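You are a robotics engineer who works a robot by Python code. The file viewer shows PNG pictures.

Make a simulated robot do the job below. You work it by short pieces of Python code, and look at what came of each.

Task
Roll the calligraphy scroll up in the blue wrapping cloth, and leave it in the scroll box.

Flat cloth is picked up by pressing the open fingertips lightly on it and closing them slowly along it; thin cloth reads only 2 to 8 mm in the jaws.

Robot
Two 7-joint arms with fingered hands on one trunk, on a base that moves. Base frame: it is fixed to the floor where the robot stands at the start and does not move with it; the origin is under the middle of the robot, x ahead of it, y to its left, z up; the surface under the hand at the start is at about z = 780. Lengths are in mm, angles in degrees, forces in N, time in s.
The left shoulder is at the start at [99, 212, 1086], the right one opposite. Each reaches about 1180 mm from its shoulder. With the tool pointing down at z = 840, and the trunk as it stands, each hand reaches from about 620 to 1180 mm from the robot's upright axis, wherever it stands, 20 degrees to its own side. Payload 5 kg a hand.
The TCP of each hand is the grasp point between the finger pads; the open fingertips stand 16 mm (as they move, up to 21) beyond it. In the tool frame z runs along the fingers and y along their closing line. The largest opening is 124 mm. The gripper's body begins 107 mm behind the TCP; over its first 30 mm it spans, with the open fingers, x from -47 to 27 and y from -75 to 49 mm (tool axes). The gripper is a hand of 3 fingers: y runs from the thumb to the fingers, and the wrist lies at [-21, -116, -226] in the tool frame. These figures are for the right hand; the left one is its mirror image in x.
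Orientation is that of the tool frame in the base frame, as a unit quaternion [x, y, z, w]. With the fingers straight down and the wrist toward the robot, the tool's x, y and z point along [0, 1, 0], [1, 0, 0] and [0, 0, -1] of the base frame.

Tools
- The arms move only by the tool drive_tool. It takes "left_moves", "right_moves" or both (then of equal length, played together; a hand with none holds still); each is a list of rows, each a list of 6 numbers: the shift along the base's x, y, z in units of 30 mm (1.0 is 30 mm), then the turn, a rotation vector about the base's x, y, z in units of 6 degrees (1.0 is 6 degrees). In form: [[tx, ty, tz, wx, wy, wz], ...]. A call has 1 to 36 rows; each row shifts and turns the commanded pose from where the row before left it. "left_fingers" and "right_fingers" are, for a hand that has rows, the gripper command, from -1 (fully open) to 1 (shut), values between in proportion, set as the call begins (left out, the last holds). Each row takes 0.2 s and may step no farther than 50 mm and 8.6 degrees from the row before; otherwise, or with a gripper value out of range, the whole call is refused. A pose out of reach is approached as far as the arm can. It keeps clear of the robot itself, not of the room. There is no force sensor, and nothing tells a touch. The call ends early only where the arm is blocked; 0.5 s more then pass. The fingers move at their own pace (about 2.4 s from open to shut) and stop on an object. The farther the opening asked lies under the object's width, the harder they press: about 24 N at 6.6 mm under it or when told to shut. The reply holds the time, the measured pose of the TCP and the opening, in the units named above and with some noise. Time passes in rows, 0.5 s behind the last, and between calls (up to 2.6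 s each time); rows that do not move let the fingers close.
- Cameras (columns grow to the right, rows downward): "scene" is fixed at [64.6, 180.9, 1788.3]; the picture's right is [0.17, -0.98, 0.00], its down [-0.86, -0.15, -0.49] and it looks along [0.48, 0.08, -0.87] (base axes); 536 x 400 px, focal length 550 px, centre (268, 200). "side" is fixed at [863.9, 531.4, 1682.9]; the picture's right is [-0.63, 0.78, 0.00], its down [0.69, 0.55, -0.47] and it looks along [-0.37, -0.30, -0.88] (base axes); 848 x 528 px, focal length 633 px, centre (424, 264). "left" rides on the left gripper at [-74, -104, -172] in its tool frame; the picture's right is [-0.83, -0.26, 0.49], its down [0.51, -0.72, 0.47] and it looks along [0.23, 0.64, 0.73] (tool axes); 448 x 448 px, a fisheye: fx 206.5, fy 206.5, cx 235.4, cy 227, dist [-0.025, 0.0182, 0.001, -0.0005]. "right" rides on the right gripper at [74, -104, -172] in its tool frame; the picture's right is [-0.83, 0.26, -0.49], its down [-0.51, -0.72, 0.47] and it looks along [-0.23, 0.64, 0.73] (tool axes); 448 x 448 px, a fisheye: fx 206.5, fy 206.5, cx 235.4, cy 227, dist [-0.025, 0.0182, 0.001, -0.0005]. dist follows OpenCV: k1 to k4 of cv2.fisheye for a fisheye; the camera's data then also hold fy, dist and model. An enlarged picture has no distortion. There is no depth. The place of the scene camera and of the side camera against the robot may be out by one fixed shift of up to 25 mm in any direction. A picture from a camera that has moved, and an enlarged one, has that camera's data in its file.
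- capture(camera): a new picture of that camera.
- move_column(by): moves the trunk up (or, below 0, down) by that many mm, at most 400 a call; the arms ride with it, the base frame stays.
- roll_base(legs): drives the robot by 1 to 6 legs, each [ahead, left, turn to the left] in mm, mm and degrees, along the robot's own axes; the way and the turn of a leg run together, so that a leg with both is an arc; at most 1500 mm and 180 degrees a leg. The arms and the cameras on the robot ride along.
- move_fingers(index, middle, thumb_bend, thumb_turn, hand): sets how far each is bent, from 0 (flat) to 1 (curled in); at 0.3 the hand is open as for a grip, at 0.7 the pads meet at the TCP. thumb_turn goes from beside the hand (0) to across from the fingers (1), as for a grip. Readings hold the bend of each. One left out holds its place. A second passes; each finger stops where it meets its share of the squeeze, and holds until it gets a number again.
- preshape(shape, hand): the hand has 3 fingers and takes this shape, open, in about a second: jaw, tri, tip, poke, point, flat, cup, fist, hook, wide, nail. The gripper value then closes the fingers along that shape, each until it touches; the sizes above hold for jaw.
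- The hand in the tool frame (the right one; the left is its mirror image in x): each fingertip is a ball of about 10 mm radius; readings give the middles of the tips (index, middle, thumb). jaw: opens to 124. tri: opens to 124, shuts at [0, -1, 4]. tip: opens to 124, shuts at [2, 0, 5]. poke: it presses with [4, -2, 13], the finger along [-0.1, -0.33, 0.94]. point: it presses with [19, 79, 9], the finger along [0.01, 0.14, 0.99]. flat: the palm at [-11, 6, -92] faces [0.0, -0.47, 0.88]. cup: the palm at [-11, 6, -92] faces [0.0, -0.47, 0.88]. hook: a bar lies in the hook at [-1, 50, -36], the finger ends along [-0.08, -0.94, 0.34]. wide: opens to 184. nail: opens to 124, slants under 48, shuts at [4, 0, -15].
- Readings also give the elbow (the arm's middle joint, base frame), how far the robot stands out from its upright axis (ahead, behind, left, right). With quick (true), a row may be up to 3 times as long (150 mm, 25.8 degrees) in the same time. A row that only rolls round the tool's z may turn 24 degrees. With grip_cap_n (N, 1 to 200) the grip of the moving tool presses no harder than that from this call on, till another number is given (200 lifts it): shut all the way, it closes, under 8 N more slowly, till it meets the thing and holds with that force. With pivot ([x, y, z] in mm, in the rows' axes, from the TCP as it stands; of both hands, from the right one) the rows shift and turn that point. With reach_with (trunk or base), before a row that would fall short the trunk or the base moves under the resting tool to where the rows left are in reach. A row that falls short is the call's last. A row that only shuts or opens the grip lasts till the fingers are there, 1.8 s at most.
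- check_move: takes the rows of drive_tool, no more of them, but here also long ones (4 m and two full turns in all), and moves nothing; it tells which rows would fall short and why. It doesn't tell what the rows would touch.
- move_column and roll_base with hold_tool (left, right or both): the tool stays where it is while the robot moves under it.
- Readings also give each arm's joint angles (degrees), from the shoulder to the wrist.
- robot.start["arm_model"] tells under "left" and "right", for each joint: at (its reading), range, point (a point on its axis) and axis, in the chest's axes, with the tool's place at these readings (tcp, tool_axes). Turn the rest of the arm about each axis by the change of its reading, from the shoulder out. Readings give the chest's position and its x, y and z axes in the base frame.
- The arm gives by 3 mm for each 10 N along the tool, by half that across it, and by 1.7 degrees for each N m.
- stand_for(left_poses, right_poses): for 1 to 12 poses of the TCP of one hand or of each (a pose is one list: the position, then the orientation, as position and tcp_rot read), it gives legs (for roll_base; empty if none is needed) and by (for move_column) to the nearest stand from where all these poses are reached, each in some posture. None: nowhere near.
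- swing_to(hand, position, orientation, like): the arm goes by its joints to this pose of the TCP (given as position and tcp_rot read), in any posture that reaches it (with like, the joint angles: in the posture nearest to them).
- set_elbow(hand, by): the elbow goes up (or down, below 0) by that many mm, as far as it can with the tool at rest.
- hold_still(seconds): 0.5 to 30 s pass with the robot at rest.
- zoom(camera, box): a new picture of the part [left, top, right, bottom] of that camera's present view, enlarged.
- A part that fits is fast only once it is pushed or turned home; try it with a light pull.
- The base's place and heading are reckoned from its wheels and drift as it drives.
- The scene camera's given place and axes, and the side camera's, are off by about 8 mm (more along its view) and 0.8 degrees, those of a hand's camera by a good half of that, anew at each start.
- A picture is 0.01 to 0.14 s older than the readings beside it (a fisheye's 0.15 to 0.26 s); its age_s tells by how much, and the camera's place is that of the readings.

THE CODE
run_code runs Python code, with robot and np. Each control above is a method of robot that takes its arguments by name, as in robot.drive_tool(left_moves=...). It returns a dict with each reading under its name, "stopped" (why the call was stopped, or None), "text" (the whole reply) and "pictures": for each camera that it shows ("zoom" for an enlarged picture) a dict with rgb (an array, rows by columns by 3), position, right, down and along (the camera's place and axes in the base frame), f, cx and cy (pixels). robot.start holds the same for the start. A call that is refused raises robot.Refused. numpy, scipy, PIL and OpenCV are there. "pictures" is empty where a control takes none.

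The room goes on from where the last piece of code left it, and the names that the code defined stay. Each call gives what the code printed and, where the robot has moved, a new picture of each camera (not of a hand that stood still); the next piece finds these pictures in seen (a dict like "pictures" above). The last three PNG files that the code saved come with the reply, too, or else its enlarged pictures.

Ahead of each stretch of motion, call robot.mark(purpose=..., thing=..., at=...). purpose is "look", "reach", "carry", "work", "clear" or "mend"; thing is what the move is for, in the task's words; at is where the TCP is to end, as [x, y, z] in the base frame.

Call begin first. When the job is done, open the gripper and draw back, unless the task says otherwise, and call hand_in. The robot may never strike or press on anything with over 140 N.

Request:
begin()

```text
The code runs in /workdir/runs/start0.
clock: 0.0
left_position: [577.1, 598.9, 1037.6]
left_tcp_rot: [0.707, 0.707, 0.0, 0.0]
left_grip_width: 123.6
left_shape: jaw
left_bend: [0.3, 0.3, 0.3, 0.97]
left_fingertips: [[-8.8, 70.4, 4.2], [16.0, 71.6, 5.2], [-0.3, -72.1, 2.4]]
left_joint angles: [38.9, 73.1, 36.2, 112.1, 77.4, -95.9, 11.6]
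left_elbow: [135.9, 673.5, 970.5]
right_position: [689.6, 81.6, 1051.6]
right_tcp_rot: [0.707, 0.707, 0.0, 0.0]
right_grip_width: 124.1
right_shape: jaw
right_bend: [0.3, 0.3, 0.3, 0.97]
right_fingertips: [[9.4, 70.6, 4.4], [-16.7, 72.4, 5.3], [0.8, -72.4, 2.4]]
right_joint angles: [120.6, 17.4, -59.1, 111.4, 54.4, -115.2, 74.4]
right_elbow: [564.4, -324.7, 1060.1]
trunk travel left (down, up): [-275.0, 288.0]
robot x, y, heading: [-0.8, 1.1, 0.1]
stands out: [784.0, 297.0, 754.0, 409.0]
chest position: [83.0, -0.1, 1097.5]
chest axes: [[0.8074, 0.0, -0.59], [0.0, 1.0, 0.0], [0.59, 0.0, 0.8074]]
at 0 s; pictures: scene, right, left, side
```

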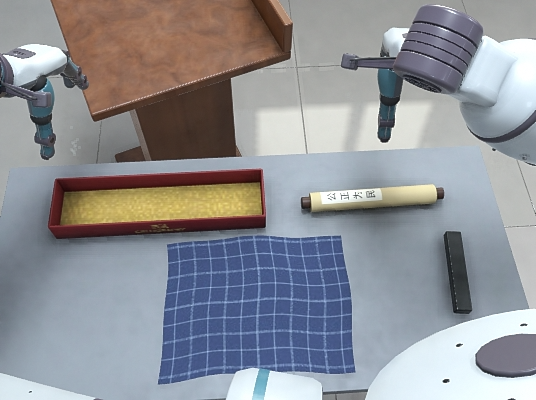

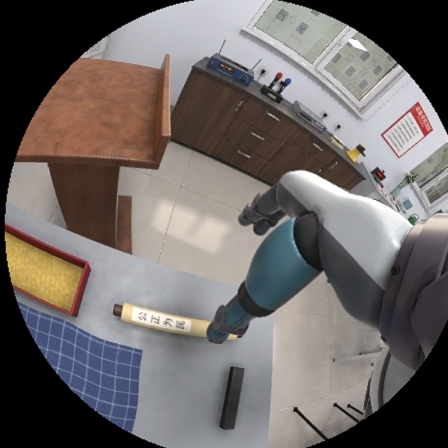

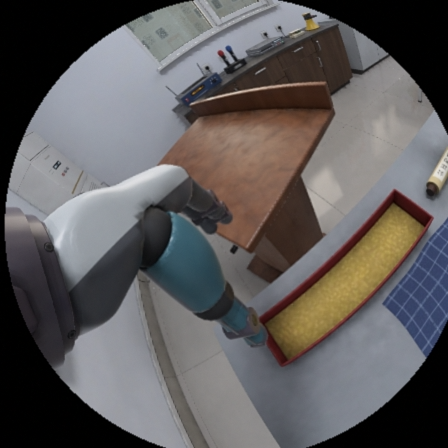

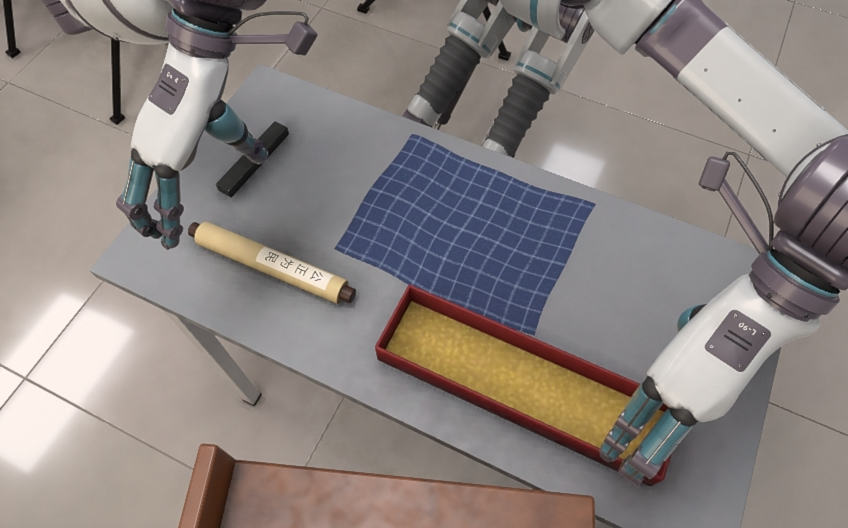

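```python
import numpy as np, cv2
from PIL import Image
print(robot.start.keys())
for k,v in robot.start['pictures'].items():
    print(k,{a:(b if a!='rgb' else b.shape) for a,b in v.items()})
print(robot.start['arm_model'])
def save(p,name,scale=1):
    im=Image.fromarray(np.asarray(p['rgb']).astype(np.uint8))
    if scale!=1: im=im.resize((int(im.width*scale),int(im.height*scale)),Image.LANCZOS)
    im.save(name)
z1=robot.zoom(camera='scene',box=[130,200,400,400])
z2=robot.zoom(camera='side',box=[300,110,620,350])
for z in (z1,z2):
    print({a:(b if a!='rgb' else b.shape) for a,b in z['pictures']['zoom'].items()})
```

```text
dict_keys(['stopped', 'text', 'clock', 'left_position', 'left_tcp_rot', 'left_grip_width', 'left_shape', 'left_bend', 'left_fingertips', 'left_joint angles', 'left_elbow', 'right_position', 'right_tcp_rot', 'right_grip_width', 'right_shape', 'right_bend', 'right_fingertips', 'right_joint angles', 'right_elbow', 'trunk travel left (down, up)', 'robot x, y, heading', 'stands out', 'chest position', 'chest axes', 'pictures', 'arm_model'])
scene {'position': array([  64.6,  180.9, 1788.3]), 'right': array([ 0.1737, -0.9848,  0.    ]), 'down': array([-0.8606, -0.1518, -0.4862]), 'along': array([ 0.4788,  0.0844, -0.8739]), 'f': 549.5, 'cx': 268.0, 'cy': 200.0, 'age_s': 0.041, 'rgb': (400, 536, 3)}
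right {'position': array([ 584.2,  155.4, 1223.2]), 'right': array([ 0.2613, -0.8307,  0.4917]), 'down': array([-0.7222, -0.5062, -0.4713]), 'along': array([ 0.6403, -0.232 , -0.7322]), 'f': 206.5, 'cx': 235.4, 'cy': 227.0, 'fy': 206.5, 'dist': array([-0.025 ,  0.0182,  0.001 , -0.0005]), 'model': 'fisheye', 'age_s': 0.228, 'rgb': (448, 448, 3)}
left {'position': array([ 472.4,  525.3, 1209.2]), 'right': array([-0.2613, -0.8307, -0.4915]), 'down': array([-0.7221,  0.5062, -0.4717]), 'along': array([ 0.6406,  0.2316, -0.7321]), 'f': 206.5, 'cx': 235.4, 'cy': 227.0, 'fy': 206.5, 'dist': array([-0.025 ,  0.0182,  0.001 , -0.0005]), 'model': 'fisheye', 'age_s': 0.17, 'rgb': (448, 448, 3)}
side {'position': array([ 863.9,  531.4, 1682.9]), 'right': array([-0.6255,  0.7802,  0.    ]), 'down': array([ 0.6878,  0.5514, -0.4721]), 'along': array([-0.3684, -0.2953, -0.8815]), 'f': 633.2, 'cx': 424.0, 'cy': 264.0, 'age_s': 0.041, 'rgb': (528, 848, 3)}
{'left': {'at': [38.94, 73.11, 36.18, 112.05, 77.36, -95.88, 11.62], 'range': [[-66.0, 170.0], [-23.0, 147.0], [-147.0, 147.0], [2.0, 144.0], [-164.0, 164.0], [-115.0, 115.0], [-172.0, 172.0]], 'point': [[20.0, 128.0, 0.0], [20.0, 211.7, 0.0], [46.2, 349.1, -32.4], [117.2, 675.6, -74.1], [153.0, 681.5, 67.1], [208.3, 621.4, 356.0], [260.9, 621.4, 340.1]], 'axis': [[0.0, -1.0, 0.0], [0.7778, 0.0, 0.6285], [-0.1826, -0.9568, 0.226], [0.9446, -0.2346, -0.2297], [-0.1843, 0.2002, -0.9623], [-0.0584, -0.9795, -0.1927], [-0.9571, 0.0, 0.2898]], 'slides': [False, False, False, False, False, False, False], 'tcp': [434.8, 600.0, 242.3], 'tool_axes': [[0.0, 1.0, -0.0002], [0.8074, 0.0001, 0.59], [0.59, -0.0001, -0.8074]]}, 'right': {'at': [120.61, 17.43, -59.11, 111.35, 54.43, -115.17, 74.38], 'range': [[-66.0, 170.0], [-23.0, 147.0], [-147.0,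 147.0], [2.0, 144.0], [-164.0, 164.0], [-115.0, 115.0], [-172.0, 172.0]], 'point': [[20.0, -127.9, 0.0], [20.0, -211.7, 0.0], [137.8, -254.7, 69.7], [411.4, -325.7, 253.0], [390.8, -201.8, 327.1], [289.8, 60.0, 434.1], [342.4, 60.0, 418.2]], 'axis': [[0.0, -1.0, 0.0], [0.5092, 0.0, -0.8607], [0.8211, -0.2996, 0.4858], [-0.5693, -0.4897, 0.6603], [-0.3363, 0.8717, 0.3565], [0.279, -0.2693, 0.9218], [0.9571, -0.0001, -0.2897]], 'slides': [False, False, False, False, False, False, False], 'tcp': [516.3, 81.3, 320.4], 'tool_axes': [[0.0001, 1.0, 0.0001], [0.8074, -0.0001, 0.5901], [0.5901, 0.0, -0.8074]]}}
{'position': array([  64.6,  180.9, 1788.3]), 'right': array([ 0.1737, -0.9848,  0.    ]), 'down': array([-0.8606, -0.1518, -0.4862]), 'along': array([ 0.4788,  0.0844, -0.8739]), 'f': 1090.9, 'cx': 274.0, 'cy': 3.0, 'age_s': 0.041, 'rgb': (400, 536, 3)}
{'position': array([ 863.9,  531.4, 1682.9]), 'right': array([-0.6255,  0.7802,  0.    ]), 'down': array([ 0.6878,  0.5514, -0.4721]), 'along': array([-0.3684, -0.2953, -0.8815]), 'f': 1393.1, 'cx': 344.8, 'cy': 338.8, 'age_s': 0.041, 'rgb': (528, 848, 3)}
at 0 s; pictures: 002_zoom.png, 003_zoom.png
```

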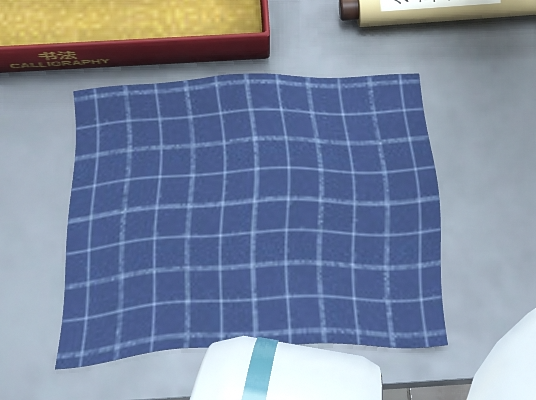

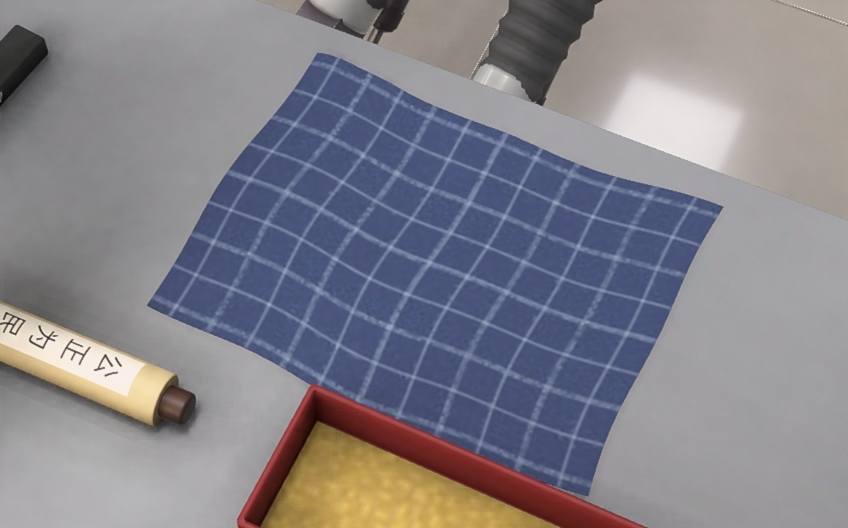

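```python
P0=robot.start['pictures']
Z={}
Z['cloth_scene']=z1['pictures']['zoom'];Z['cloth_side']=z2['pictures']['zoom']
Z['scroll_scene']=robot.zoom(camera='scene',box=[290,140,460,260])['pictures']['zoom']
Z['scroll_side']=robot.zoom(camera='side',box=[175,200,375,324])['pictures']['zoom']
save(Z['scroll_scene'],'a.png',2);save(Z['scroll_side'],'b.png',1.5)
```

```text
at 0 s; pictures: a.png, b.png
```

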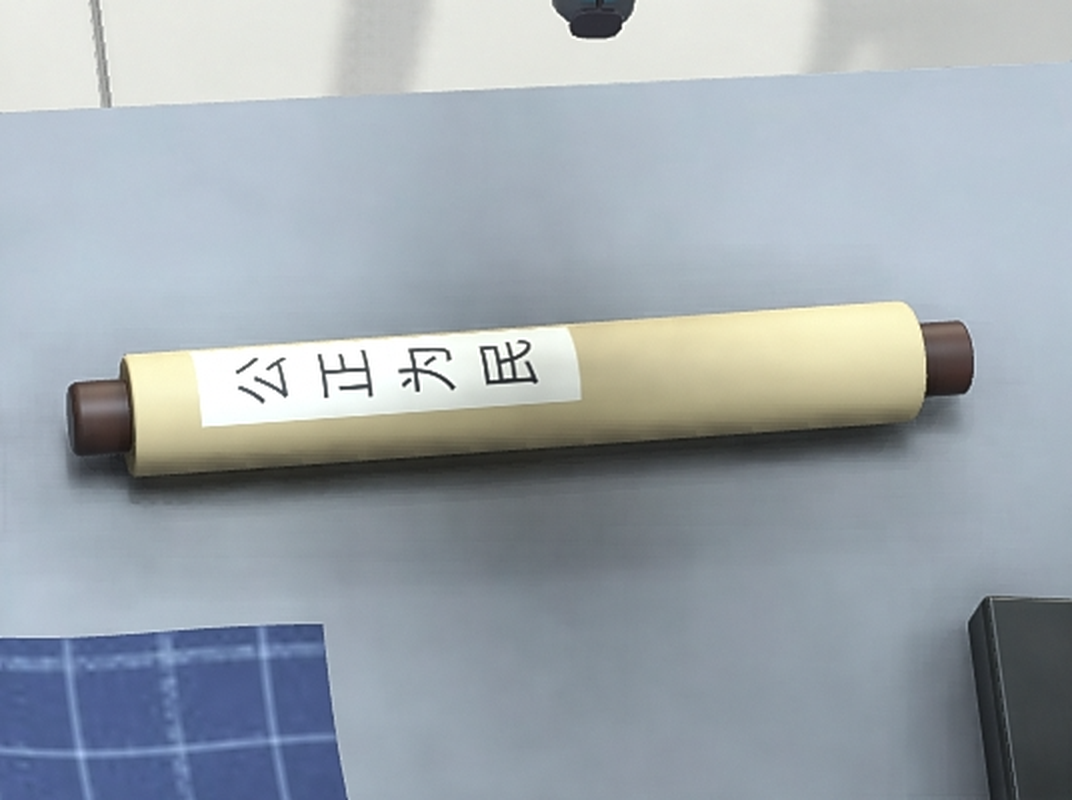

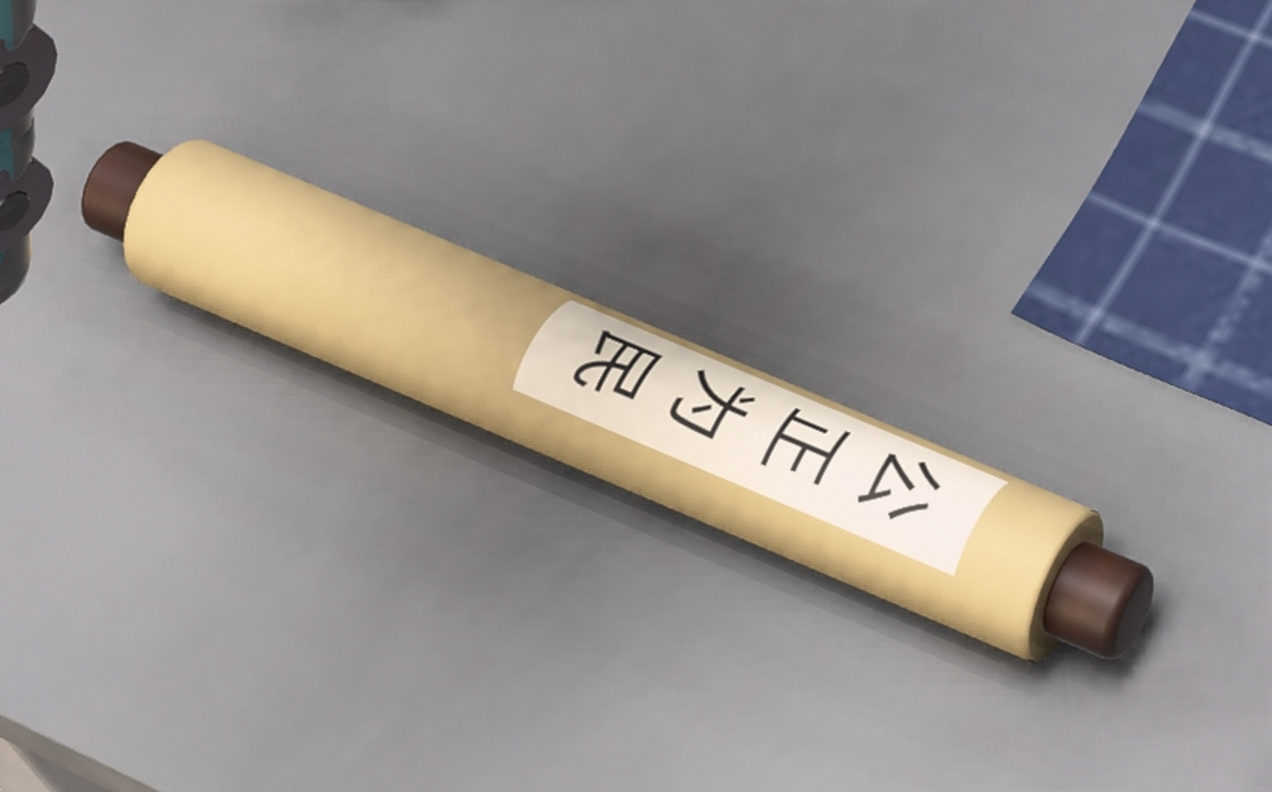

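```python
Z['box_scene']=robot.zoom(camera='scene',box=[35,115,285,300])['pictures']['zoom']
Z['box_side']=robot.zoom(camera='side',box=[355,275,700,490])['pictures']['zoom']
save(Z['box_scene'],'a.png',2);save(Z['box_side'],'b.png',1.5)
```

```text
at 0 s; pictures: a.png, b.png
```

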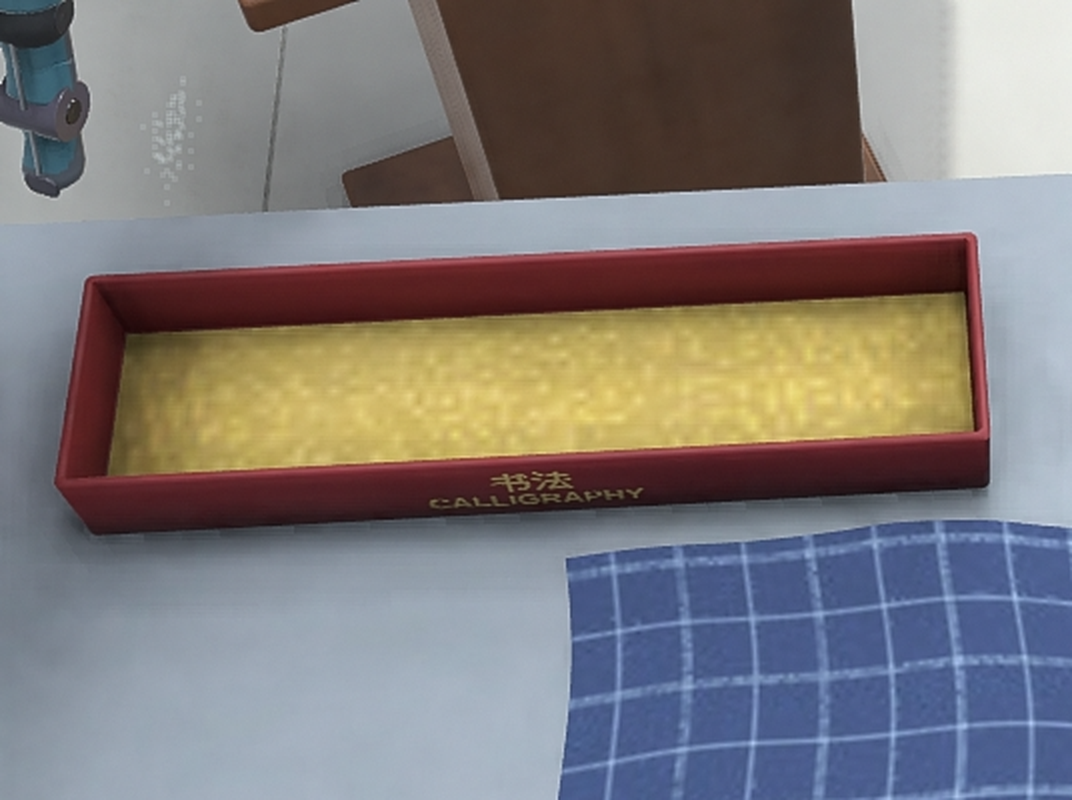

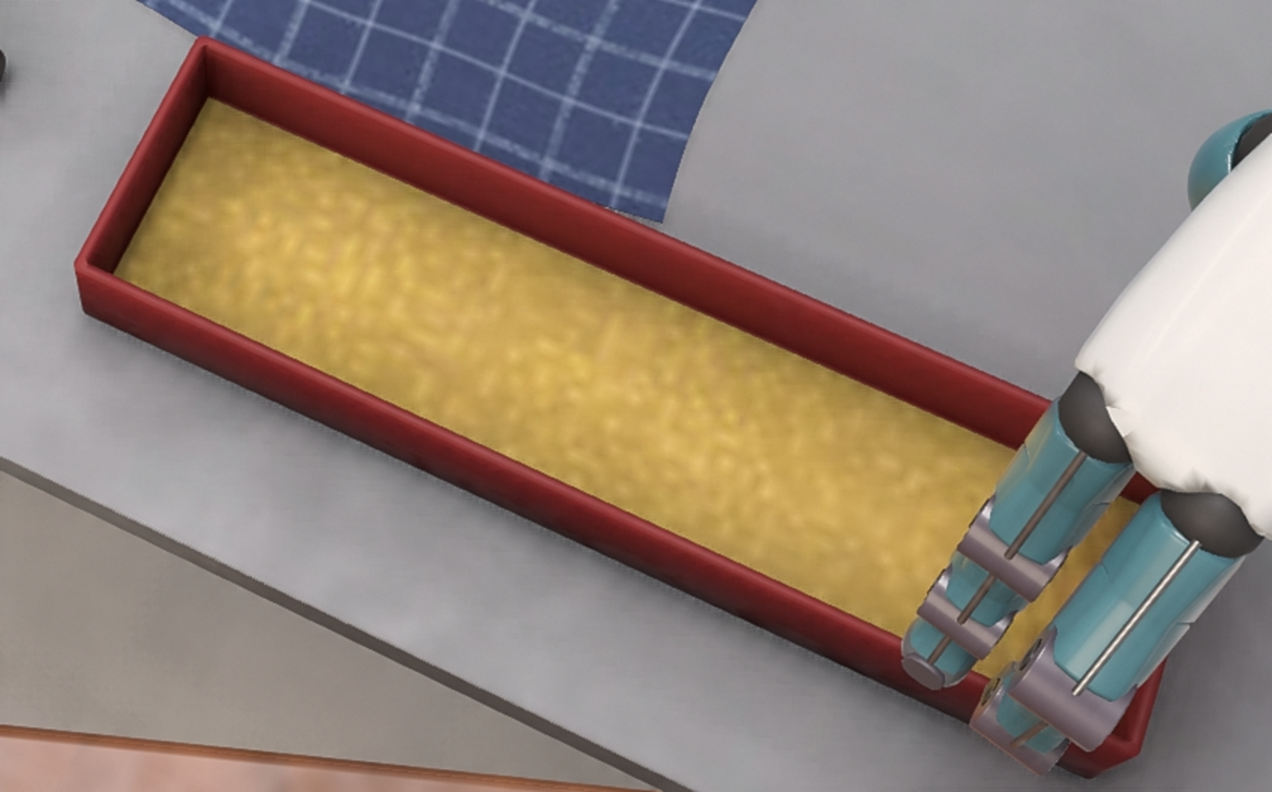

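```python
def ray(p,u,v):
    x=(u-p['cx'])/p['f']; y=(v-p['cy'])/p.get('fy',p['f'])
    if p.get('model')=='fisheye':
        td=np.hypot(x,y); k=p['dist']; th=td
        for i in range(20):
            th-= (th*(1+k[0]*th**2+k[1]*th**4+k[2]*th**6+k[3]*th**8)-td)/(1+3*k[0]*th**2+5*k[1]*th**4+7*k[2]*th**6+9*k[3]*th**8)
        s=np.sin(th)/max(td,1e-9); d=x*s*p['right']+y*s*p['down']+np.cos(th)*p['along']
    else:
        d=x*p['right']+y*p['down']+p['along']
    return np.array(p['position'],float),d/np.linalg.norm(d)
def proj(p,X):
    d=np.array(X,float)-p['position']; x,y,z=d@p['right'],d@p['down'],d@p['along']
    if p.get('model')=='fisheye':
        r=np.hypot(x,y); th=np.arctan2(r,z); k=p['dist']; td=th*(1+k[0]*th**2+k[1]*th**4+k[2]*th**6+k[3]*th**8)
        return np.array([p['cx']+p['f']*td*x/r,p['cy']+p['f']*td*y/r])
    return np.array([p['cx']+p['f']*x/z,p['cy']+p['f']*y/z])
def onz(p,u,v,z):
    o,d=ray(p,u,v); return o+d*(z-o[2])/d[2]
def tri(*obs):
    A=np.zeros((3,3));b=np.zeros(3);R=[ray(*o) for o in obs]
    for o,d in R:
        M=np.eye(3)-np.outer(d,d);A+=M;b+=M@o
    X=np.linalg.solve(A,b)
    return X.round(1),[round(float(np.linalg.norm(np.cross(X-o,d))),1) for o,d in R]
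np.set_printoptions(suppress=True,precision=1)
cs,cd=Z['cloth_scene'],Z['cloth_side']
print('cloth far right',tri((cs,419,73.5),(cd,147.5,305)))
print('cloth near right',tri((cs,448,345),(cd,318,53)))
print('cloth near left',tri((cs,55,369),(cd,723,207)))
print('cloth far left',tri((cs,74,91),(cd,589,496)))
ss,sd=Z['scroll_scene'],Z['scroll_side']
print('label near right',tri((ss,581/2,400/2),(sd,571/1.5,300/1.5)))
print('label near left',tri((ss,202/2,427/2),(sd,1008/1.5,483/1.5)))
print('knob left',tri((ss,72/2,419/2),(sd,1133/1.5,611/1.5)))
print('knob right',tri((ss,966/2,357/2),(sd,104/1.5,187/1.5)))
bs,bd=Z['box_scene'],Z['box_side']
print('box top near right',tri((bs,987/2,436/2),(bd,201/1.5,38/1.5)))
print('box top far right',tri((bs,974/2,234/2),(bd,76/1.5,266/1.5)))
print('box top far left',tri((bs,87/2,277/2),(bd,1138/1.5,754/1.5)))
print('box floor far right',tri((bs,965/2,292/2),(bd,113/1.5,275/1.5)))
```

```text
cloth far right (array([558.7, 112. , 795.4]), [8.2, 8.2])
cloth near right (array([297.5,  58. , 792.8]), [7.0, 7.0])
cloth near left (array([217.1, 394.7, 791.8]), [8.8, 8.8])
cloth far left (array([479.1, 447.8, 793.9]), [8.9, 8.9])
label near right (array([635.3,  41.8, 828.5]), [8.1, 8.1])
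label near left (array([605. , 158.6, 827.5]), [8.5, 8.5])
knob left (array([607.6, 199.5, 814.9]), [8.8, 8.8])
knob right (array([682.1, -81.9, 813.8]), [7.9, 7.9])
box top near right (array([551. , 263.8, 843.3]), [8.7, 8.7])
box top far right (array([655.9, 288.6, 844.4]), [9.0, 9.0])
box top far left (array([559.4, 692.6, 841.1]), [10.1, 10.1])
box floor far right (array([642.1, 291.8, 811.9]), [8.0, 8.0])
at 0 s; pictures: none, as the robot has not moved
```

```python
Z['r1']=robot.zoom(camera='right',box=[10,230,170,390])['pictures']['zoom']
Z['r2']=robot.zoom(camera='right',box=[100,280,260,440])['pictures']['zoom']
Z['l1']=robot.zoom(camera='left',box=[250,175,448,373])['pictures']['zoom']
for k,n in (('r1','a'),('r2','b'),('l1','c')):
    save(Z[k],n+'.png',2); print({a:(b if a!='rgb' else b.shape) for a,b in Z[k].items()})
```

```text
{'position': array([ 584.2,  155.4, 1223.2]), 'right': array([ 0.3, -0.8,  0.5]), 'down': array([-0.7, -0.5, -0.5]), 'along': array([ 0.6, -0.2, -0.7]), 'f': 210.4, 'cx': 451.0, 'cy': -3.3, 'age_s': 0.228, 'rgb': (448, 448, 3)}
{'position': array([ 584.2,  155.4, 1223.2]), 'right': array([ 0.3, -0.8,  0.5]), 'down': array([-0.7, -0.5, -0.5]), 'along': array([ 0.6, -0.2, -0.7]), 'f': 191.3, 'cx': 410.1, 'cy': 37.5, 'age_s': 0.228, 'rgb': (448, 448, 3)}
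{'position': array([ 472.4,  525.3, 1209.2]), 'right': array([-0.3, -0.8, -0.5]), 'down': array([-0.7,  0.5, -0.5]), 'along': array([ 0.6,  0.2, -0.7]), 'f': 174.1, 'cx': 74.4, 'cy': 74.4, 'age_s': 0.17, 'rgb': (448, 448, 3)}
at 0 s; pictures: a.png, b.png, c.png
```

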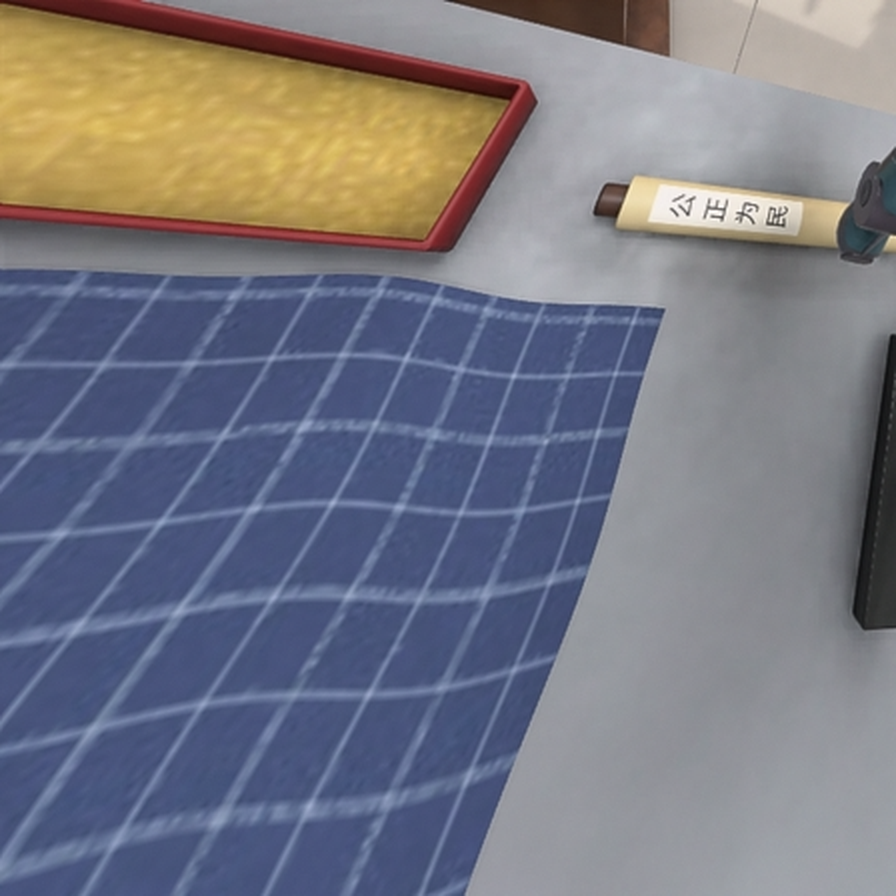

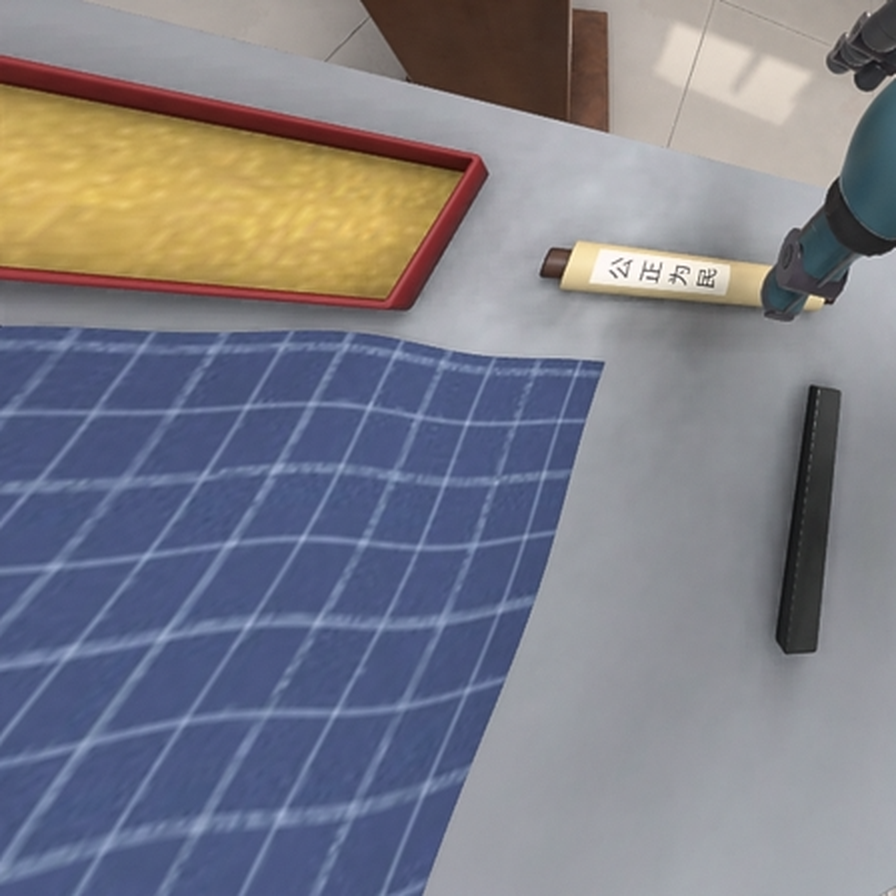

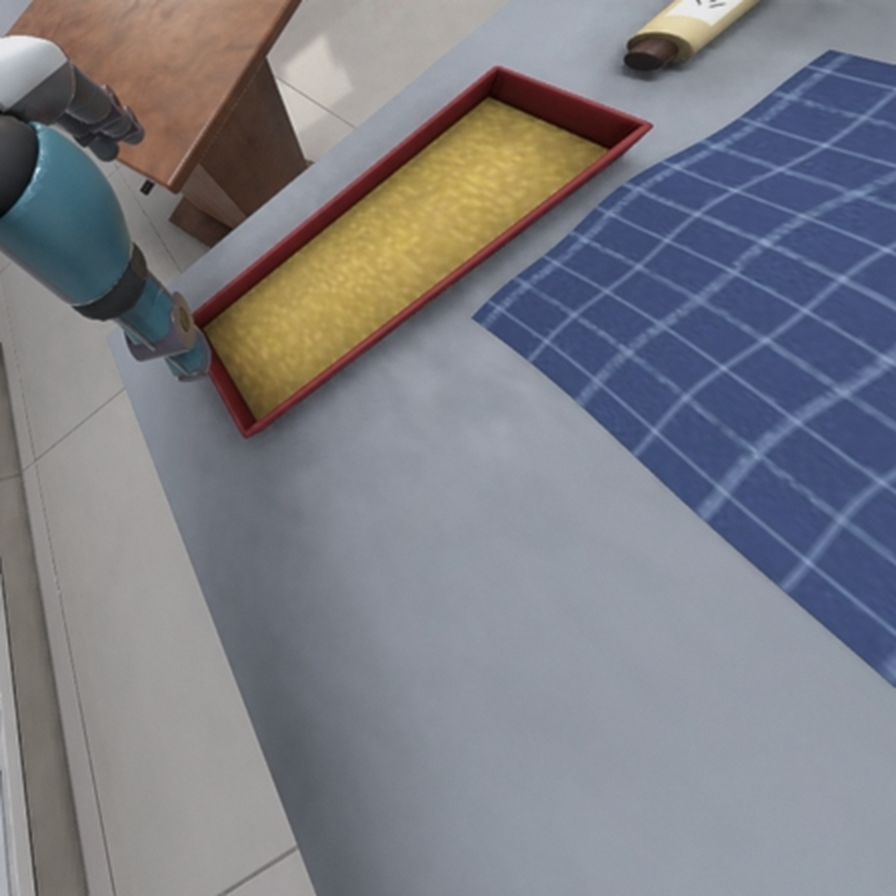

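```python
from scipy.spatial.transform import Rotation as Rot
from PIL import ImageDraw
def tips(r,h):
    R=Rot.from_quat(r[h+'_tcp_rot']).as_matrix(); return np.array(r[h+'_position'])+np.array(r[h+'_fingertips'])@R.T
T=np.vstack([tips(robot.start,'left'),tips(robot.start,'right')]);print(T)
def draw(p,pts,name,scale=2,r=None):
    im=Image.fromarray(np.asarray(p['rgb']).astype(np.uint8)); im=im.resize((int(im.width*scale),int(im.height*scale)),Image.LANCZOS)
    d=ImageDraw.Draw(im)
    for X in pts:
        u,v=proj(p,X)*scale
        rr=3 if r is None else r*p['f']/((np.array(X)-p['position'])@p['along'])*scale
        d.ellipse([u-rr,v-rr,u+rr,v+rr],outline=(255,0,0))
    im.save(name)
Z['t1']=robot.zoom(camera='scene',box=[330,60,450,160])['pictures']['zoom']
Z['t2']=robot.zoom(camera='scene',box=[0,55,150,170])['pictures']['zoom']
Z['t3']=robot.zoom(camera='side',box=[90,130,300,260])['pictures']['zoom']
draw(Z['t1'],T,'a.png',1.5,10);draw(Z['t2'],T,'b.png',1.5,10);draw(Z['t3'],T,'c.png',1.5,10)
```

```text
[[ 647.5  590.1 1033.4]
 [ 648.7  614.9 1032.4]
 [ 505.   598.6 1035.2]
 [ 760.2   91.  1047.2]
 [ 762.    64.9 1046.3]
 [ 617.2   82.4 1049.2]]
at 0 s; pictures: a.png, b.png, c.png
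```

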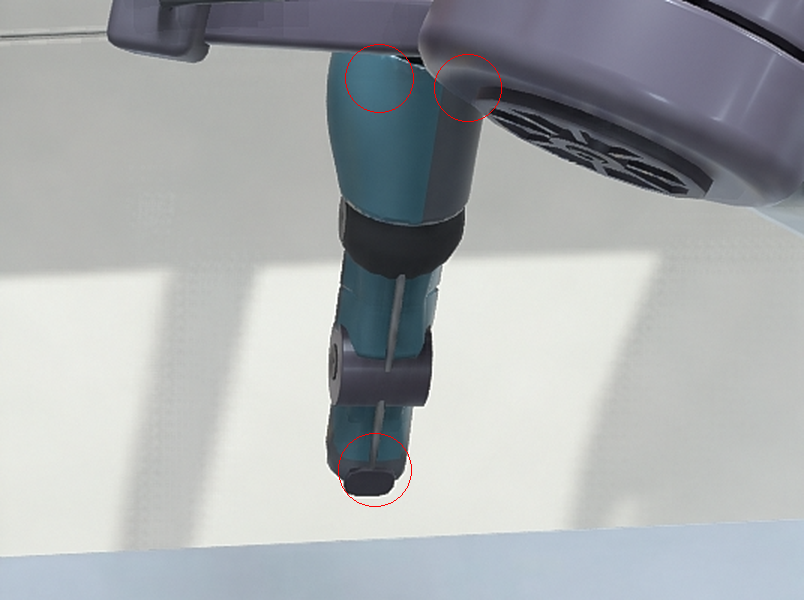

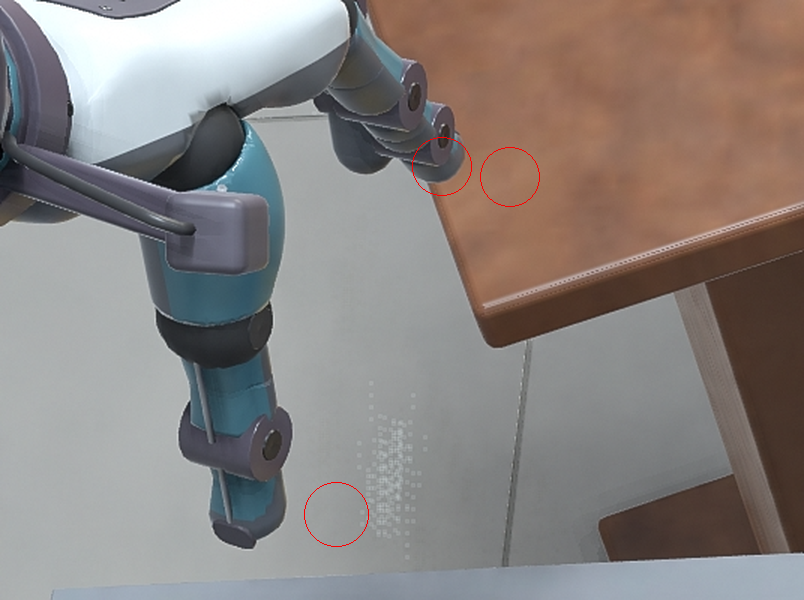

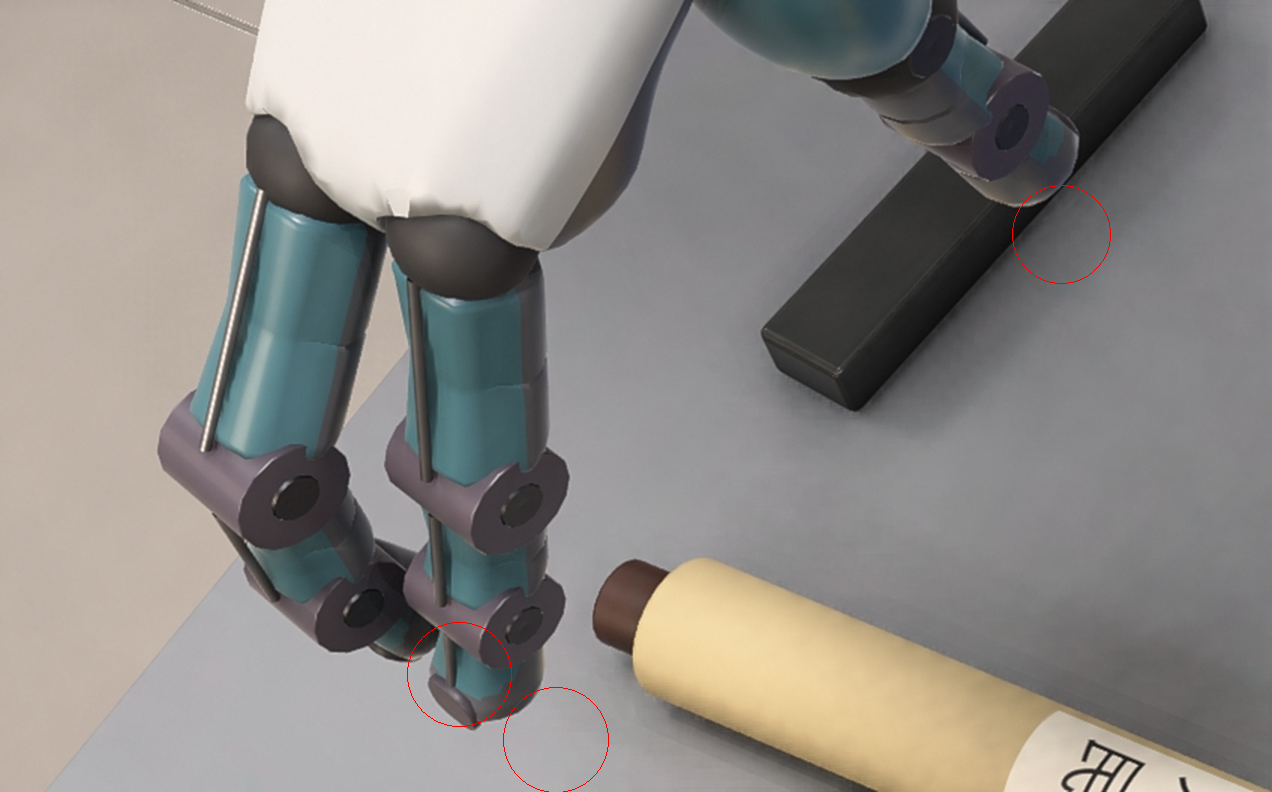

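```python
from scipy.optimize import least_squares
r1,r2,l1=Z['r1'],Z['r2'],Z['l1']
OBS=[] # (cam, pic, u, v, name, sigma_px)
def ob(name,cam,p,u,v,s=1,sig=1.0): OBS.append((cam,p,u/s,v/s,name,sig))
ob('cFR','scene',cs,419,73.5);ob('cFR','side',cd,147.5,305);ob('cFR','right',r1,664.5,309,2);ob('cFR','left',l1,831,50,2)
ob('cNR','scene',cs,448,345);ob('cNR','side',cd,318,53)
ob('cNL','scene',cs,55,369);ob('cNL','side',cd,723,207)
ob('cFL','scene',cs,74,91);ob('cFL','side',cd,589,496);ob('cFL','left',l1,471,318,2)
ob('labNR','scene',ss,581,400,2);ob('labNR','side',sd,571,300,1.5);ob('labNR','right',r1,797,236,2)
ob('labNL','scene',ss,202,427,2);ob('labNL','side',sd,1008,483,1.5);ob('labNL','right',r1,648,222,2)
ob('labFR','side',sd,513,388,1.5);ob('labFR','right',r1,803,203,2)
ob('labFL','side',sd,955,575,1.5);ob('labFL','right',r1,660,185,2)
ob('knobL','scene',ss,72,419,2,3);ob('knobL','side',sd,1133,611,1.5,3);ob('knobL','left',l1,641,61,2,2)
ob('knobR','scene',ss,966,357,2,3);ob('knobR','side',sd,104,187,1.5,3)
ob('bNR','scene',bs,987,436,2,2);ob('bNR','side',bd,201,38,1.5,2);ob('bNR','right',r1,437,249,2,2);ob('bNR','left',l1,652,125,2,2)
ob('bFR','scene',bs,974,234,2,2);ob('bFR','side',bd,76,266,1.5,2);ob('bFR','right',r1,526,82,2,2);ob('bFR','left',l1,497,67,2,2)
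ob('bFL','scene',bs,87,277,2,2);ob('bFL','side',bd,1138,754,1.5,2)
ob('bNL','scene',bs,55,483,2,2);ob('bNL','left',l1,247,437,2,2)
ob('fFR','scene',bs,965,292,2);ob('fFR','side',bd,113,275,1.5,2);ob('fFR','left',l1,489,97,2);ob('fFR','right',r1,511,100,2,2)
ob('lthumb','scene',Z['t2'],251,507,1.5,5);ob('lindex','scene',Z['t2'],437,155,1.5,5);ob('lmiddle','scene',Z['t2'],360,145,1.5,5)
ob('rthumb','scene',Z['t1'],367,449,1.5,5)
ob('rthumb','side',Z['t3'],1025,155,1.5,6);ob('rindex','side',Z['t3'],490,668,1.5,6);ob('rmiddle','side',Z['t3'],405,610,1.5,6)
KNOWN=dict(zip(['lindex','lmiddle','lthumb','rindex','rmiddle','rthumb'],T))
CAMS=['scene','side','left','right']
def corr(p,c):
    q=dict(p); B=np.array([p['right'],p['down'],p['along']]).T
    B2=B@Rot.from_rotvec(np.radians(c[3:])).as_matrix()
    q['position']=np.array(p['position'])+B@c[:3]; q['right'],q['down'],q['along']=B2.T; return q
def BA(extra=None):
    names=sorted({o[4] for o in OBS}-set(KNOWN))
    X0=[tri(*[(o[1],o[2],o[3]) for o in OBS if o[4]==n])[0] for n in names]
    def res(x):
        C={c:x[6*i:6*i+6] for i,c in enumerate(CAMS)}; sh=x[24:27]
        X=dict(zip(names,x[27:].reshape(-1,3)));X.update(KNOWN)
        r=[]
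        for cam,p,u,v,n,s in OBS: r+=list((proj(corr(p,C[cam]),X[n])-[u,v])/s)
        for c in CAMS:
            if c in('scene','side'):
                B=np.array([P0[c]['right'],P0[c]['down'],P0[c]['along']])
                r+=list((C[c][:3]-B@sh)/[6,6,9])+list(C[c][3:]/0.55)
            else: r+=list(C[c][:3]/[2.5,2.5,4])+list(C[c][3:]/0.3)
        r+=list(sh/12)
        zs=[X[n][2] for n in ('cFR','cNR','cNL','cFL')]; r+=list((zs-np.mean(zs))/0.7)
        zs=[X[n][2] for n in ('bFR','bNR','bNL','bFL')]; r+=list((zs-np.mean(zs))/0.7)
        if extra: r+=extra(X)
        return np.array(r)
    s=least_squares(res,np.r_[np.zeros(27),np.ravel(X0)])
    x=s.x;C={c:x[6*i:6*i+6] for i,c in enumerate(CAMS)}
    cov=np.linalg.inv(s.jac.T@s.jac);sd_=np.sqrt(np.diag(cov))[27:].reshape(-1,3)
    X=dict(zip(names,x[27:].reshape(-1,3)))
    print('cost',s.cost,'shift',x[24:27]);[print(c,C[c]) for c in C]
    for n,e in zip(names,sd_): print(n,X[n],e)
    for i,o in enumerate(OBS):
        if np.abs(s.fun[2*i:2*i+2]).max()>1.5: print('res',o[0],o[4],s.fun[2*i:2*i+2])
    return C,X
C,X=BA()
```

```text
cost 22.31641293137866 shift [  6.5   0.2 -24.5]
scene [ 1.7  4.9 37.   0.3  0.6  0.2]
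side [-2.3 15.4 24.9  0.3  0.2 -0. ]
left [ 0.1  0.3  1.5  0.  -0.1  0.2]
right [-0.2 -0.7 -6.1 -0.1 -0.1 -0. ]
bFL [568.  680.3 829.6] [2.1 2.3 3. ]
bFR [660.  284.  829.6] [1.5 1.3 3. ]
bNL [464.9 656.6 829.6] [2.2 2.7 3. ]
bNR [557.3 259.  829.4] [1.4 1.3 3. ]
cFL [487.6 441.2 783.6] [1.5 1.4 3.3]
cFR [563.4 111.  783.7] [1.4 1.4 3.2]
cNL [231.1 390.2 783.6] [2.  1.8 3.4]
cNR [307.2  60.1 783.7] [2.  1.7 3.4]
fFR [647.8 288.4 797.7] [1.5 1.2 3.3]
knobL [612.4 196.8 802.2] [1.5 1.5 3.7]
knobR [684.3 -80.9 799.7] [1.8 2.8 3.9]
labFL [634.5 162.6 813. ] [1.4 1.7 3.9]
labFR [664.   47.  813.1] [1.5 2.5 4.4]
labNL [609.4 156.5 814.1] [1.2 1.2 2.8]
labNR [638.7  41.4 814.7] [1.3 1.6 2.9]
res right bNR [-2.2 -0.6]
res scene fFR [-1.7 -0.2]
res left fFR [ 2.8 -0.4]
at 0 s; pictures: none, as the robot has not moved
```

```python
def cc(p,cam): return corr(p,C[cam])
ang=np.radians(12.5);U=np.array([np.cos(ang),np.sin(ang),0]);V=np.array([-np.sin(ang),np.cos(ang),0]);W=np.array([0,0,1.])
def uv(X): X=np.array(X,float);return np.array([X@U,X@V,X[2]])
def xyz(u,v,z): return u*U+v*V+z*W
for n in X: print(n,uv(X[n]))
S=cc(P0['side'],'side');SC=cc(P0['scene'],'scene')
for n,p in dict(t1=(262,65),t2=(90,271),t3=(750,248),t4=(520,160)).items(): print(n,uv(onz(S,*p,781)))
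for n,p in dict(pw1=(220,193),pw2=(288,131),pw3=(275,124)).items(): print(n,uv(onz(S,*p,795)))
for n,p in dict(l1=(118,120),l2=(12,53),l3=(365,10),l4=(503,55)).items(): print(n,onz(S,*p,0))
Z['back']=robot.zoom(camera='side',box=[330,0,848,300])['pictures']['zoom']
def topview(p,z=783,u0=230,u1=750,v0=-300,v1=600,s=1.5,name='top.png',grid=True):
    H=int((u1-u0)*s);Wd=int((v1-v0)*s)
    uu=u1-(np.arange(H)+.5)/s;vv=v1-(np.arange(Wd)+.5)/s
    Pn=uu[:,None,None]*U+vv[None,:,None]*V+z*W-p['position']
    x,y,zz=Pn@p['right'],Pn@p['down'],Pn@p['along']
    if p.get('model')=='fisheye':
        r=np.hypot(x,y);th=np.arctan2(r,zz);k=p['dist'];td=th*(1+k[0]*th**2+k[1]*th**4+k[2]*th**6+k[3]*th**8)
        mx=p['cx']+p['f']*td*x/r;my=p['cy']+p['f']*td*y/r
    else:
        zz=np.where(zz>1,zz,1e-3);mx=p['cx']+p['f']*x/zz;my=p['cy']+p['f']*y/zz
    im=Image.fromarray(cv2.remap(np.asarray(p['rgb']).astype(np.uint8),(mx-.5).astype(np.float32),(my-.5).astype(np.float32),cv2.INTER_CUBIC))
    d=ImageDraw.Draw(im)
    if grid:
        for u in range(int(np.ceil(u0/50)*50),u1,50): d.line([0,(u1-u)*s,Wd,(u1-u)*s],fill=(255,120,0));d.text((2,(u1-u)*s),str(u),fill=(255,0,0))
        for v in range(int(np.ceil(v0/50)*50),v1,50): d.line([(v1-v)*s,0,(v1-v)*s,H],fill=(255,120,0));d.text(((v1-v)*s+2,2),str(v),fill=(255,0,0))
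    if name: im.save(name)
    return im
save(Z['back'],'a.png',1.3)
topview(cc(cs,'scene'),u0=260,u1=620,v0=-50,v1=380,s=2.2,name='b.png');topview(cc(cd,'side'),u0=260,u1=620,v0=-50,v1=380,s=2.2,name='c.png')
```

```text
bFL [701.8 541.3 829.6]
bFR [705.9 134.4 829.6]
bNL [596.  540.5 829.6]
bNR [600.1 132.2 829.4]
cFL [571.6 325.2 783.6]
cFR [574.1 -13.6 783.7]
cNL [310.1 331.  783.6]
cNR [312.9  -7.8 783.7]
fFR [694.9 141.4 797.7]
knobL [640.5  59.6 802.2]
knobR [ 650.5 -227.1  799.7]
labFL [654.7  21.4 813. ]
labFR [658.4 -97.8 813.1]
labNL [628.8  20.9 814.1]
labNR [632.5 -97.8 814.7]
t1 [ 286.9 -336.7  781. ]
t2 [ 775.8 -334.8  781. ]
t3 [279.5 578.4 781. ]
t4 [279.2 184.  781. ]
pw1 [ 571.  -229.6  795. ]
pw2 [ 410.4 -199.1  795. ]
pw3 [ 407.1 -227.9  795. ]
l1 [  377.6 -1175.5     0. ]
l2 [  417.  -1725.2     0. ]
l3 [-553.2 -882.     0. ]
l4 [-688.3 -337.5    0. ]
at 0 s; pictures: a.png, b.png, c.png
```

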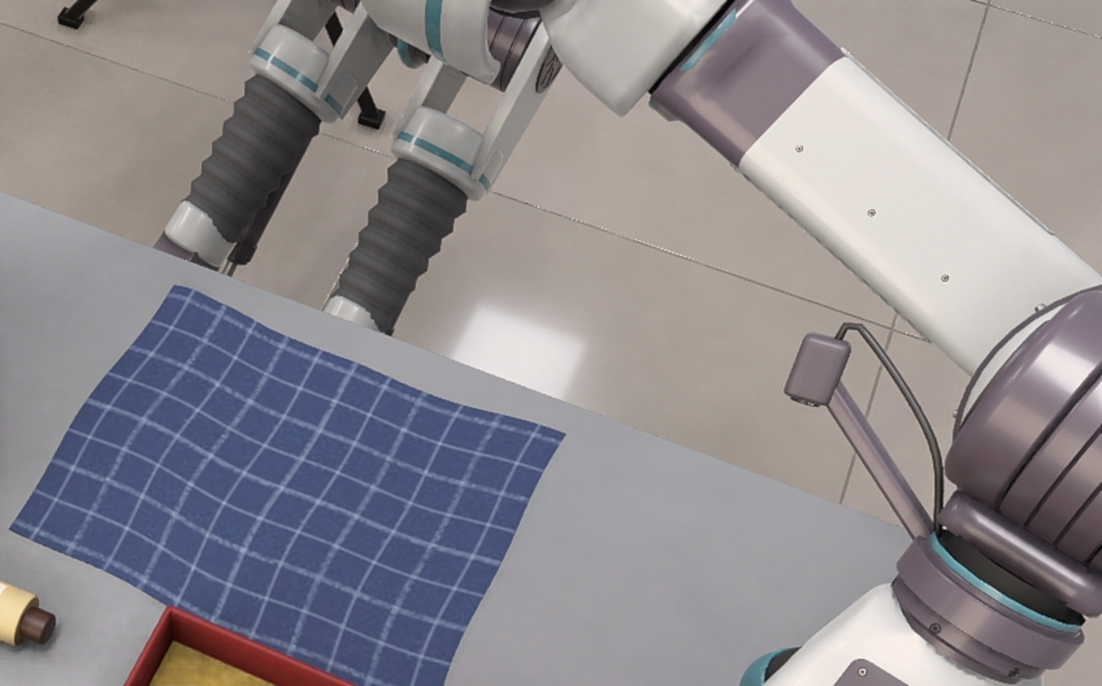

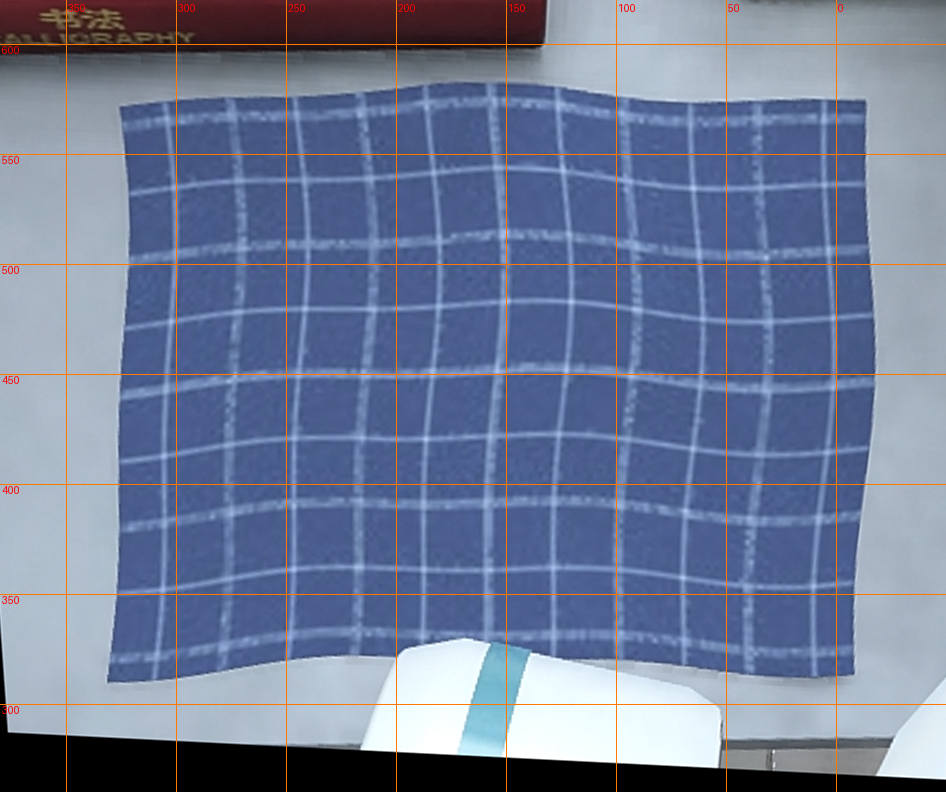

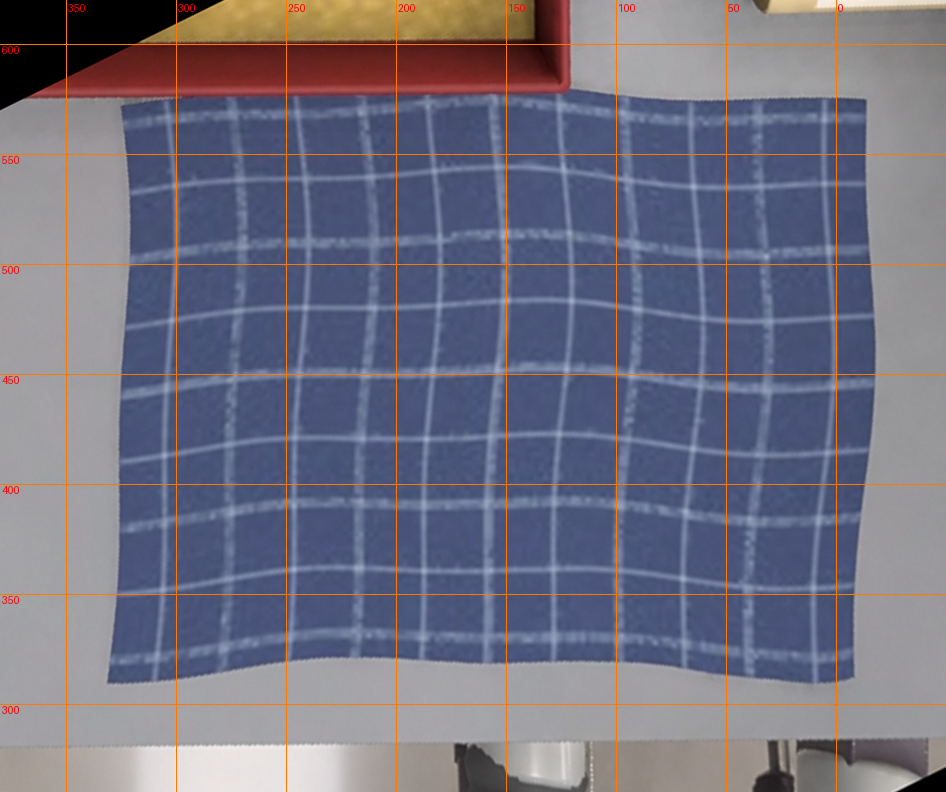

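```python
Z['desk']=robot.zoom(camera='side',box=[330,0,570,150])['pictures']['zoom'];save(Z['desk'],'a.png')
Rdown=Rot.from_quat([0.70711,0.70711,0,0])
def ori(lean=0,yaw=0,head=12.5):
    # lean>0: fingers point forward (wrist back and low)
    return Rot.from_euler('z',head+yaw,degrees=True)*Rot.from_euler('y',-lean,degrees=True)*Rdown
def pose(u,v,z,lean=0,yaw=0): return list(xyz(u,v,z))+list(ori(lean,yaw).as_quat())
Lp=[pose(345,255,797),pose(290,255,830),pose(440,255,850),pose(300,245,870,15),pose(480,245,870,15),pose(510,240,805),pose(648,415,825),pose(648,415,900)]
Rp=[pose(645,-84,802),pose(440,160,805),pose(345,65,797),pose(290,65,830),pose(440,65,850),pose(300,75,870,15),pose(480,75,870,15),pose(510,80,805),pose(648,255,825),pose(648,255,900)]
r=robot.stand_for(left_poses=Lp,right_poses=Rp);print(r['text'])
```

```text
legs: [[-225.0, 225.0, 0.0]]
by: 200.0
at 0 s; pictures: scene, side, a.png
```

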